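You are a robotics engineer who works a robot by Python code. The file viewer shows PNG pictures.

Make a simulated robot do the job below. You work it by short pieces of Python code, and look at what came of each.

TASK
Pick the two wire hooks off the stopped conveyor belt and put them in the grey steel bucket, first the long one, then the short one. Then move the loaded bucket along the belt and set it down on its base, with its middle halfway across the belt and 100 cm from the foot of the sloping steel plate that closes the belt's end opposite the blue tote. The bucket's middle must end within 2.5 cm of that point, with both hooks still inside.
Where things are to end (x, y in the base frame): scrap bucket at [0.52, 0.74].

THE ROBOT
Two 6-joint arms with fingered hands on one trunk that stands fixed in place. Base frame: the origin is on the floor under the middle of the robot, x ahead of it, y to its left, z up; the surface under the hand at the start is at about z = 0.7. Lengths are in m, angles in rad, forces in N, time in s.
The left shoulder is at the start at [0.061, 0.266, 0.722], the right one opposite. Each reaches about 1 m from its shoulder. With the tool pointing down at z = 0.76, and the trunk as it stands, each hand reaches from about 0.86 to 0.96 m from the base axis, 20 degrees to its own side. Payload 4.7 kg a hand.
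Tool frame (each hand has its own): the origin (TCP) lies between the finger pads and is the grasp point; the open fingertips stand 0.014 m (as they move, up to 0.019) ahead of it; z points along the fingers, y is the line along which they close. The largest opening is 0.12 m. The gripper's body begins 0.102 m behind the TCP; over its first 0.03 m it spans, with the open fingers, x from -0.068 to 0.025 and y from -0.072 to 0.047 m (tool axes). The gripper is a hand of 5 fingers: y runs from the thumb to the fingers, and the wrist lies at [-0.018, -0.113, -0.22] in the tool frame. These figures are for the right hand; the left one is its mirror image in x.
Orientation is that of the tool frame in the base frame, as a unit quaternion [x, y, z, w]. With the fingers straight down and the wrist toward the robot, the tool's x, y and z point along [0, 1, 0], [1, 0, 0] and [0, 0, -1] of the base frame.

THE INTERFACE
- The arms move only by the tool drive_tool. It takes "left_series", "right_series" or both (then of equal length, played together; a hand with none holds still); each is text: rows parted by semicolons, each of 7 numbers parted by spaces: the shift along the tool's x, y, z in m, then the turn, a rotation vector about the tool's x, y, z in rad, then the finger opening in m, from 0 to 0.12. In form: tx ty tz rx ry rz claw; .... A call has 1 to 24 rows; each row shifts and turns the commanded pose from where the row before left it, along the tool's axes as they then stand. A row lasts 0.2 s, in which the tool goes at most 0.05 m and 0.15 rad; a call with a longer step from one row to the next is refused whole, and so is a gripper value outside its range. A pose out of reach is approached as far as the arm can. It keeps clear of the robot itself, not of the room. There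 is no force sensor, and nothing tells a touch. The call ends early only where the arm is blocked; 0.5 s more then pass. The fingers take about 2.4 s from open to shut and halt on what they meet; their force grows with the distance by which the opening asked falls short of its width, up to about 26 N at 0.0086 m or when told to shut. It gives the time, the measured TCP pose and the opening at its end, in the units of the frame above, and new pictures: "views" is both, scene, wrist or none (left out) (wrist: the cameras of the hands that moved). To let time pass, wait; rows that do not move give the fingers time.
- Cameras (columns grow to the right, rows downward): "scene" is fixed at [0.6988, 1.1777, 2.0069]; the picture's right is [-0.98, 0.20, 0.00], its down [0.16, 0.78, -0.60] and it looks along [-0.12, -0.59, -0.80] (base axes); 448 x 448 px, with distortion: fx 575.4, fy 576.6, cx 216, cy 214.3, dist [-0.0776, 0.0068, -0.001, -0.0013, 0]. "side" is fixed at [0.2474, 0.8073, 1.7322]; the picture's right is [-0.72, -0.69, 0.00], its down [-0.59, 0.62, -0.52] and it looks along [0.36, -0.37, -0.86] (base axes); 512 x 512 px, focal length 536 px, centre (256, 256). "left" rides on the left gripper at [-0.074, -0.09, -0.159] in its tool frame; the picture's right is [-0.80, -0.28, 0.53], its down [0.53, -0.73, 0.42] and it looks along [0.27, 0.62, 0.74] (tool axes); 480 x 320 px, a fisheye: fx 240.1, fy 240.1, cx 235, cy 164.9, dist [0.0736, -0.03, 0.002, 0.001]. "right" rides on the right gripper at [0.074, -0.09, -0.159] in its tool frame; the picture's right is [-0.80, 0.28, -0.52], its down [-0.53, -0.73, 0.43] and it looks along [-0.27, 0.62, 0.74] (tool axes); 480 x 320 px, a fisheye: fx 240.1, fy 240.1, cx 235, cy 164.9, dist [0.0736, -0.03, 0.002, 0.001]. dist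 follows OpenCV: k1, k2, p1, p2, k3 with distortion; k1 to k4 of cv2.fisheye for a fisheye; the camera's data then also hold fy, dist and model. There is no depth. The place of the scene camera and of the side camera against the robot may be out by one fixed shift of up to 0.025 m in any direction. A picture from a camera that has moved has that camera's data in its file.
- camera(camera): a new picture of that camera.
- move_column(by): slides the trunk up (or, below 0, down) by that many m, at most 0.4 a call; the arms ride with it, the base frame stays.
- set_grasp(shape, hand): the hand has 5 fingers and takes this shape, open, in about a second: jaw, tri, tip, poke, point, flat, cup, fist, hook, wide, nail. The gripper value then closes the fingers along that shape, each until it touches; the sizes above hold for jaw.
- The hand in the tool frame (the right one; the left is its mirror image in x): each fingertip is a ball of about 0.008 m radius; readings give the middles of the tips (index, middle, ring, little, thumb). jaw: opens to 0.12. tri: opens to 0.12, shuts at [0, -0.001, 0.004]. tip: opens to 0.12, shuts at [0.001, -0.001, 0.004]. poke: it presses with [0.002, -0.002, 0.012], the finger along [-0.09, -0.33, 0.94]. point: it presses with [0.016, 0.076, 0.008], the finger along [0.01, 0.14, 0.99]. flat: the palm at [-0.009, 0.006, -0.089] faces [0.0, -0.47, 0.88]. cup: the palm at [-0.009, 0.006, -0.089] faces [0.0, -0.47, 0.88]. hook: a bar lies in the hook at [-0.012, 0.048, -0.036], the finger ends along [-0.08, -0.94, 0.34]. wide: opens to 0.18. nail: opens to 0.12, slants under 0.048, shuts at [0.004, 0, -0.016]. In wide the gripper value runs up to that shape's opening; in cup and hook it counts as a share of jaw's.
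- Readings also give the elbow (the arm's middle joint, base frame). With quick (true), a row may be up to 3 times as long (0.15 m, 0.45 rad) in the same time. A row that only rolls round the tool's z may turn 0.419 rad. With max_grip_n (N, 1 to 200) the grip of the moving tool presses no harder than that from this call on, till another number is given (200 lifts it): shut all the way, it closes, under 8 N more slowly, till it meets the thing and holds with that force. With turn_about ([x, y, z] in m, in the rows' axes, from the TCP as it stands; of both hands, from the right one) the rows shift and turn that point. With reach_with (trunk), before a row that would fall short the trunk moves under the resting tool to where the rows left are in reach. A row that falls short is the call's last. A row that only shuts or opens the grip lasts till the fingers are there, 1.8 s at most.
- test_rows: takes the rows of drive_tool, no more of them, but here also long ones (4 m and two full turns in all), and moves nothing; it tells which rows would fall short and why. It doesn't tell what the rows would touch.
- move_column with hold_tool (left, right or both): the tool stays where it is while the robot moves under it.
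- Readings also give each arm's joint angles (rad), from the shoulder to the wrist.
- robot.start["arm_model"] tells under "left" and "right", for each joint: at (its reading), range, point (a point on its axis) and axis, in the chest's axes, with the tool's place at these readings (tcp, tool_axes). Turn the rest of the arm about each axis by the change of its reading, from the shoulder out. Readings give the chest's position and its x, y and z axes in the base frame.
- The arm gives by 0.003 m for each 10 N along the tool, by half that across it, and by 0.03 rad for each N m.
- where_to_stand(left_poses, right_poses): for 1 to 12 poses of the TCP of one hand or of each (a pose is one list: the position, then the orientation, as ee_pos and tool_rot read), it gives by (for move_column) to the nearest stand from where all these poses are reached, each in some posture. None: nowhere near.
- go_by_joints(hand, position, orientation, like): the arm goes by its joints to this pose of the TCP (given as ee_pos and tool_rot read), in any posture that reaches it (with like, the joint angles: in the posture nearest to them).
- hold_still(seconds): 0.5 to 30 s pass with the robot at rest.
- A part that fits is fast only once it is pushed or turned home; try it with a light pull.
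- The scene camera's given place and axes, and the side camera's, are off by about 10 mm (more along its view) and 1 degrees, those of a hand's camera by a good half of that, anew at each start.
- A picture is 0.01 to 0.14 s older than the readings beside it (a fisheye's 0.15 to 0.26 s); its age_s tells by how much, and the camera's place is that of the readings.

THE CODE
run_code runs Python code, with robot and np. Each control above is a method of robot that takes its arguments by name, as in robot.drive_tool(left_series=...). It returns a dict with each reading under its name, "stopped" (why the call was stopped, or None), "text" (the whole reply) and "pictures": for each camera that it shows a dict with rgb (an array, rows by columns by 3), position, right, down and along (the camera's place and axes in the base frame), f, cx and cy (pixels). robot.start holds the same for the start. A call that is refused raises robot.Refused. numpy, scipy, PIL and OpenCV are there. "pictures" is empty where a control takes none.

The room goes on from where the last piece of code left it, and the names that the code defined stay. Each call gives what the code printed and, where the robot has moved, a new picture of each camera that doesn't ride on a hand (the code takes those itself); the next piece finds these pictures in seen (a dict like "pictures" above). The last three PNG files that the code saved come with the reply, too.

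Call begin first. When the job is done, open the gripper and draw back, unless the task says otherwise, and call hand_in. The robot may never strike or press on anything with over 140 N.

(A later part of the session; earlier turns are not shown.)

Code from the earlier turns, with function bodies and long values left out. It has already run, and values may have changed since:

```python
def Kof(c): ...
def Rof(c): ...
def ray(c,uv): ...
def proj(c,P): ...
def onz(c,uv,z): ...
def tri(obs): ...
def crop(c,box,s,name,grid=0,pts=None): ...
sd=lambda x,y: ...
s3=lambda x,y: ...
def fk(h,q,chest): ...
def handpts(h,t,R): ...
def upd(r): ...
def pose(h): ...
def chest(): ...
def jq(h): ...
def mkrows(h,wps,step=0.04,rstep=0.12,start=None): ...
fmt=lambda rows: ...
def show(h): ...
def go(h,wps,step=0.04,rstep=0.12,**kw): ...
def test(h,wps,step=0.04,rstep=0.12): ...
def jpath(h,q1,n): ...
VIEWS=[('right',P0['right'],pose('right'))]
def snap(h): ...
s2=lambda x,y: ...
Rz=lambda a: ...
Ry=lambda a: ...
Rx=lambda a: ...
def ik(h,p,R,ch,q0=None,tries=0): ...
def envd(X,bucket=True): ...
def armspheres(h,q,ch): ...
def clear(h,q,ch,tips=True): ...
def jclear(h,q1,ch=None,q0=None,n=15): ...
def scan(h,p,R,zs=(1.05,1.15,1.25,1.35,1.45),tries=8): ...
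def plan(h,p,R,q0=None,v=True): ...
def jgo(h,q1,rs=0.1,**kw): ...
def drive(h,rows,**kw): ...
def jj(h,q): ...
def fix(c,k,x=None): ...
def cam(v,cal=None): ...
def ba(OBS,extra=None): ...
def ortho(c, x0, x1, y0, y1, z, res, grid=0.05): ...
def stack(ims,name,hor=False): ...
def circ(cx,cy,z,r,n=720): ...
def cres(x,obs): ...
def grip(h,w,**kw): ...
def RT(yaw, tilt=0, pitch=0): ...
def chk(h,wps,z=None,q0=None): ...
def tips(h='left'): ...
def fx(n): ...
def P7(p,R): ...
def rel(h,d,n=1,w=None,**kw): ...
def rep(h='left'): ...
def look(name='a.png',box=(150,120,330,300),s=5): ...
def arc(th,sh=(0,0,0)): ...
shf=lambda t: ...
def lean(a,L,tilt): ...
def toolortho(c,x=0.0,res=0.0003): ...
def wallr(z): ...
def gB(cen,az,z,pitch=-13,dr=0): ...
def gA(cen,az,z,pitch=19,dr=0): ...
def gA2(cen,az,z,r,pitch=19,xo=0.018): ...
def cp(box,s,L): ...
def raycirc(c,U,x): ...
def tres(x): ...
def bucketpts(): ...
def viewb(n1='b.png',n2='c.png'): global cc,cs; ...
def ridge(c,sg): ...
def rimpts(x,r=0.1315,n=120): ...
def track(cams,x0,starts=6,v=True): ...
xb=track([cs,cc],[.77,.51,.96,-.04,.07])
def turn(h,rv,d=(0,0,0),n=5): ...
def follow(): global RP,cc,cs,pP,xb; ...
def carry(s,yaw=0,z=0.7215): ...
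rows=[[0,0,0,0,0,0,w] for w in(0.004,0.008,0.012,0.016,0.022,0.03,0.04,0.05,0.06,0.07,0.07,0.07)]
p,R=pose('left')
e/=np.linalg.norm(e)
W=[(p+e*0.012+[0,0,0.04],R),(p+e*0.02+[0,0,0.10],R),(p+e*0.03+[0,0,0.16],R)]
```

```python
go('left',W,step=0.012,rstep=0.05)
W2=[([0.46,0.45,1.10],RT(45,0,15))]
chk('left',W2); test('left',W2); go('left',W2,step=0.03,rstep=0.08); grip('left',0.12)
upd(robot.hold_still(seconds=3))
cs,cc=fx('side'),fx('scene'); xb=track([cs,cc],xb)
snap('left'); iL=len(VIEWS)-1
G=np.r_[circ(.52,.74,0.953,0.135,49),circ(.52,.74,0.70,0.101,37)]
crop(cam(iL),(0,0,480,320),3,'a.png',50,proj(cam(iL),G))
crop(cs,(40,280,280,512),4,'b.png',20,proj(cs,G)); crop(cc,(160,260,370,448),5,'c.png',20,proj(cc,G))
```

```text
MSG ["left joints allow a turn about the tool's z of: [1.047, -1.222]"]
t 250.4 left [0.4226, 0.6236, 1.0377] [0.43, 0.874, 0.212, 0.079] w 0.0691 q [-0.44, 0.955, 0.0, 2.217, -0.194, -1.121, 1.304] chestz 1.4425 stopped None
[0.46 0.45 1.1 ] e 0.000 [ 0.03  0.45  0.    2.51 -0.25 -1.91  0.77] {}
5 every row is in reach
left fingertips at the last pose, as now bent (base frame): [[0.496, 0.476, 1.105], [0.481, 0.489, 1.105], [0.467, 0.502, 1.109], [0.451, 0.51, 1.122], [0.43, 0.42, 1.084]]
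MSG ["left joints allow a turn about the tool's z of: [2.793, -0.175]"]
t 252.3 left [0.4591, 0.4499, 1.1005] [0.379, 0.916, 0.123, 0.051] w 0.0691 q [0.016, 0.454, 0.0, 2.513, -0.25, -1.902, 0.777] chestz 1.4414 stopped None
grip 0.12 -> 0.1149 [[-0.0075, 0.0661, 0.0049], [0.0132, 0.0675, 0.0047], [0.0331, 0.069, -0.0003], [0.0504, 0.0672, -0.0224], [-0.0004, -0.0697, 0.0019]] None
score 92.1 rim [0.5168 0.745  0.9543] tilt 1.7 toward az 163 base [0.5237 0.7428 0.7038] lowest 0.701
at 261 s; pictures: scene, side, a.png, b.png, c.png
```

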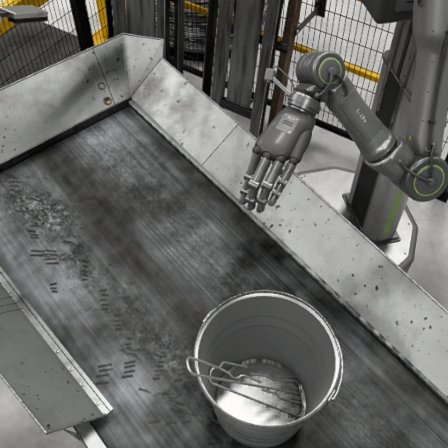

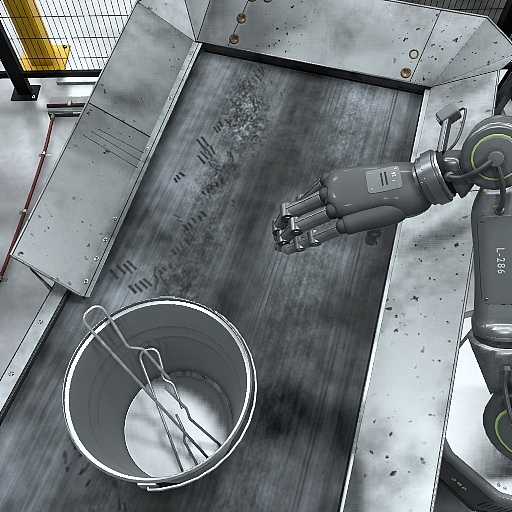

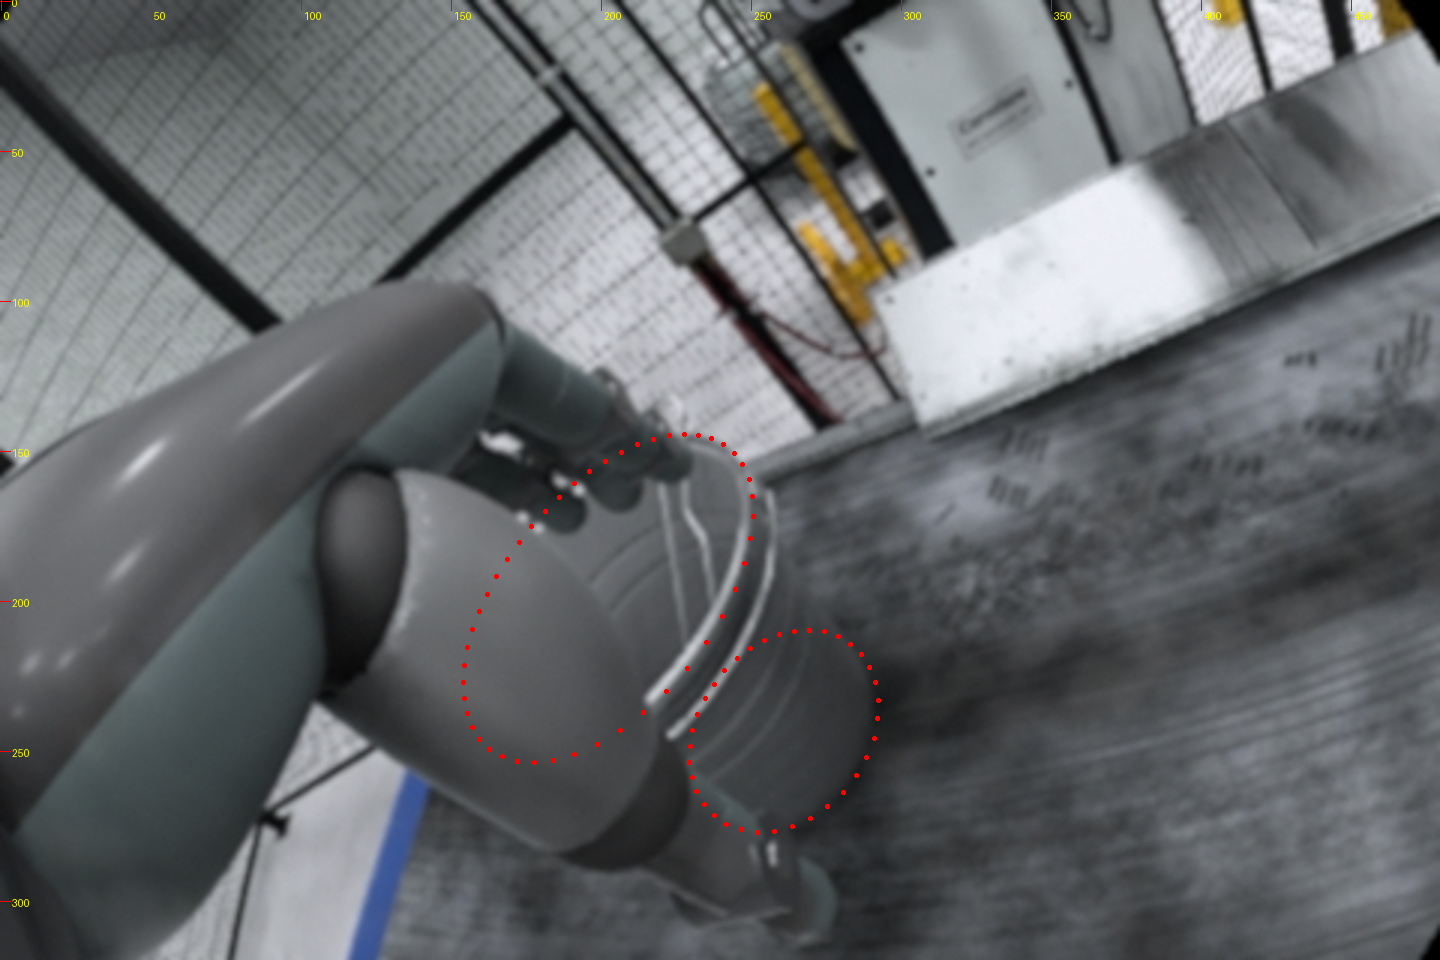

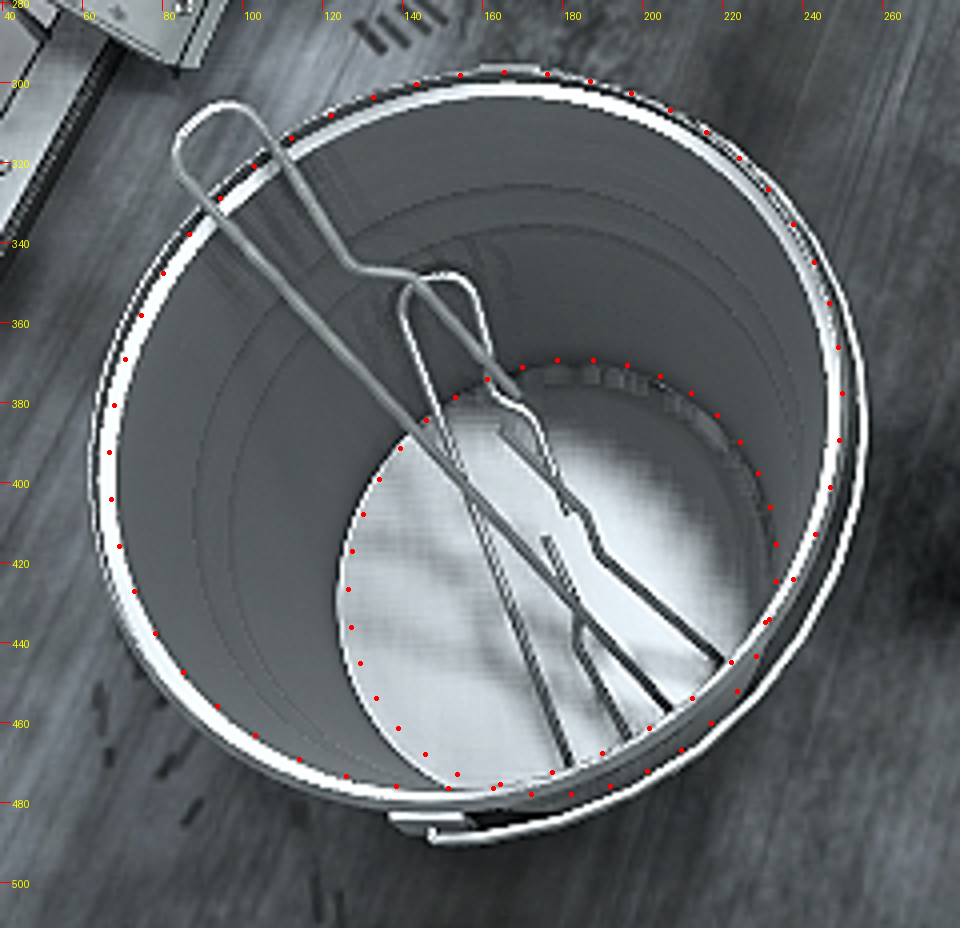

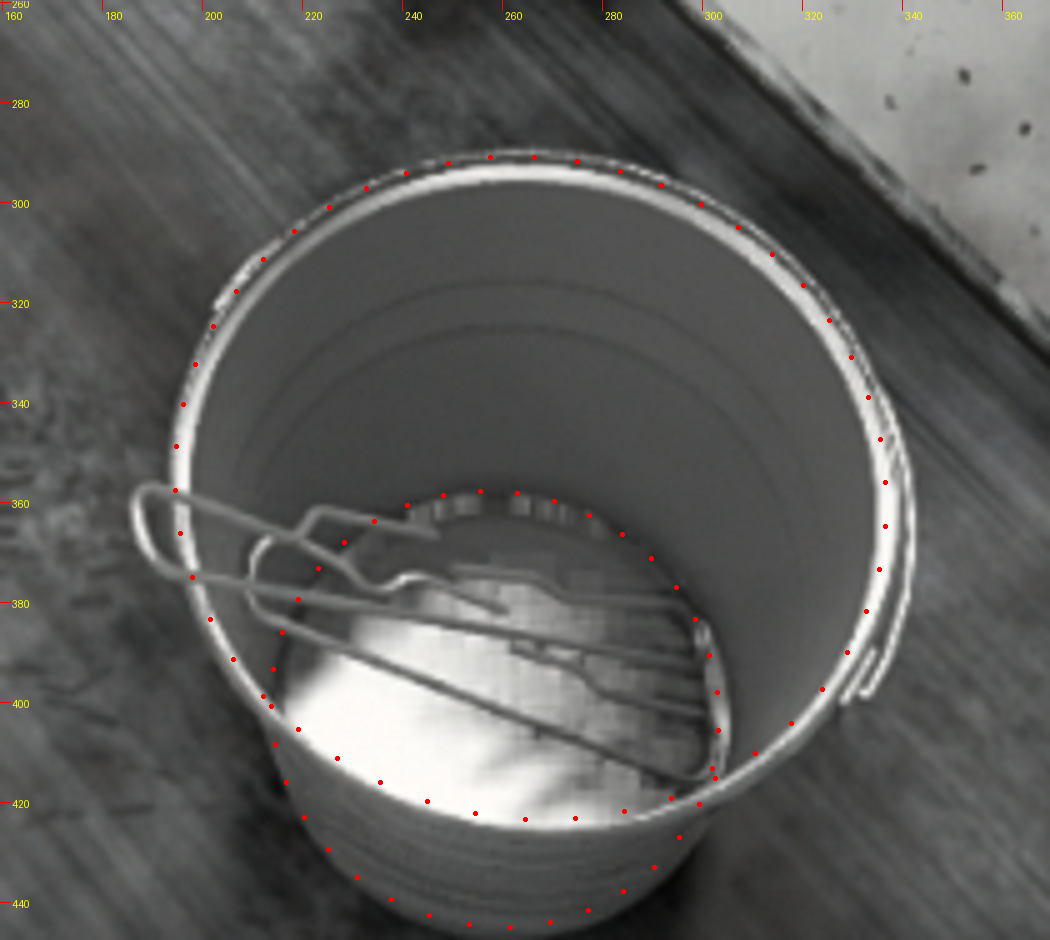

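```python
Sx=cam('S'); cen=np.array([0.518,0.744])
def line(Pq):
    m=Pq.mean(0); d=np.linalg.svd(Pq-m)[2][0]; n=np.array([-d[1],d[0]]); return abs((cen-m)@n),np.degrees(np.arctan2(d[1],d[0]))%180
print('foot (belt level)',line(onz(Sx,[sd(530,135),sd(1110,248)],0.70)[:,:2]))
print('foot (plate edge)',line(onz(Sx,[sd(528,113),sd(1128,232)],0.717)[:,:2]))
print('near edge',line(onz(Sx,[sd(1110,248),sd(890,1340)],0.70)[:,:2]))
print('far edge (open part)',line(onz(Sx,[sd(190,775),sd(0,1118)],0.70)[:,:2]))
print('far plate lip',line(onz(Sx,[sd(528,115),sd(234,780)],0.715)[:,:2]))
a=fx('side')['rgb'].astype(int); upd(robot.hold_still(seconds=2)); b=fx('side')['rgb'].astype(int)
print('change in bucket region',np.abs(a-b)[290:495,55:260].mean(),(np.abs(a-b)[290:495,55:260].max(2)>40).sum())
show('left'); show('right')
```

```text
foot (belt level) (np.float64(1.0106341245433876), np.float64(27.73818847404476))
foot (plate edge) (np.float64(1.0219339013982864), np.float64(27.280760442522165))
near edge (np.float64(0.3185582021147142), np.float64(117.35700479964552))
far edge (open part) (np.float64(0.3221562377521267), np.float64(116.22304476848475))
far plate lip (np.float64(0.26345633156668113), np.float64(120.6723490673929))
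change in bucket region 0.7730239936545706 0
t 263.2 left [0.4606, 0.4517, 1.0988] [0.379, 0.916, 0.123, 0.051] w 0.1149 q [0.017, 0.456, 0.0, 2.51, -0.246, -1.901, 0.778] chestz 1.4422 stopped None
t 263.2 right [0.6615, -0.3599, 1.4428] [0.598, 0.796, 0.076, 0.061] w 0.1196 q [0.972, 0.937, 0.0, 1.932, 1.091, -1.819, 0.389] chestz 1.4422 stopped None
at 263 s; pictures: scene, side
```

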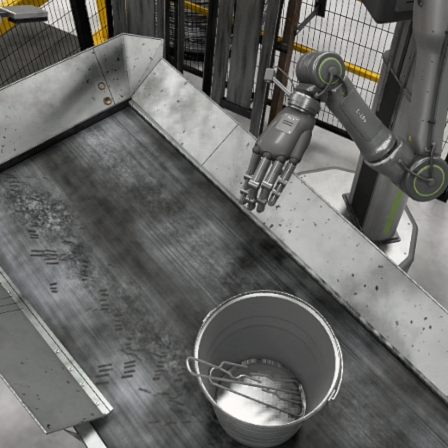

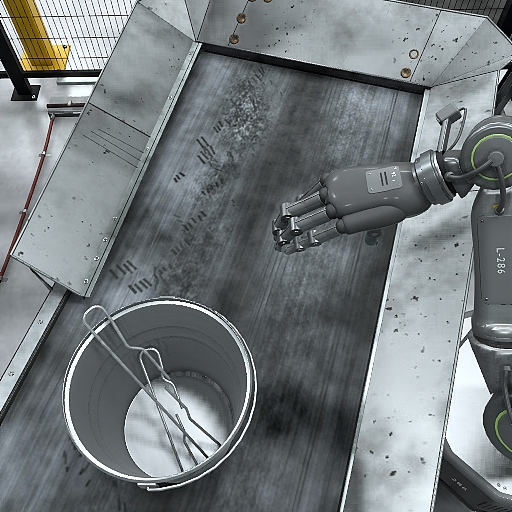

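Request:
hand_in()

```text
Handed in.
```

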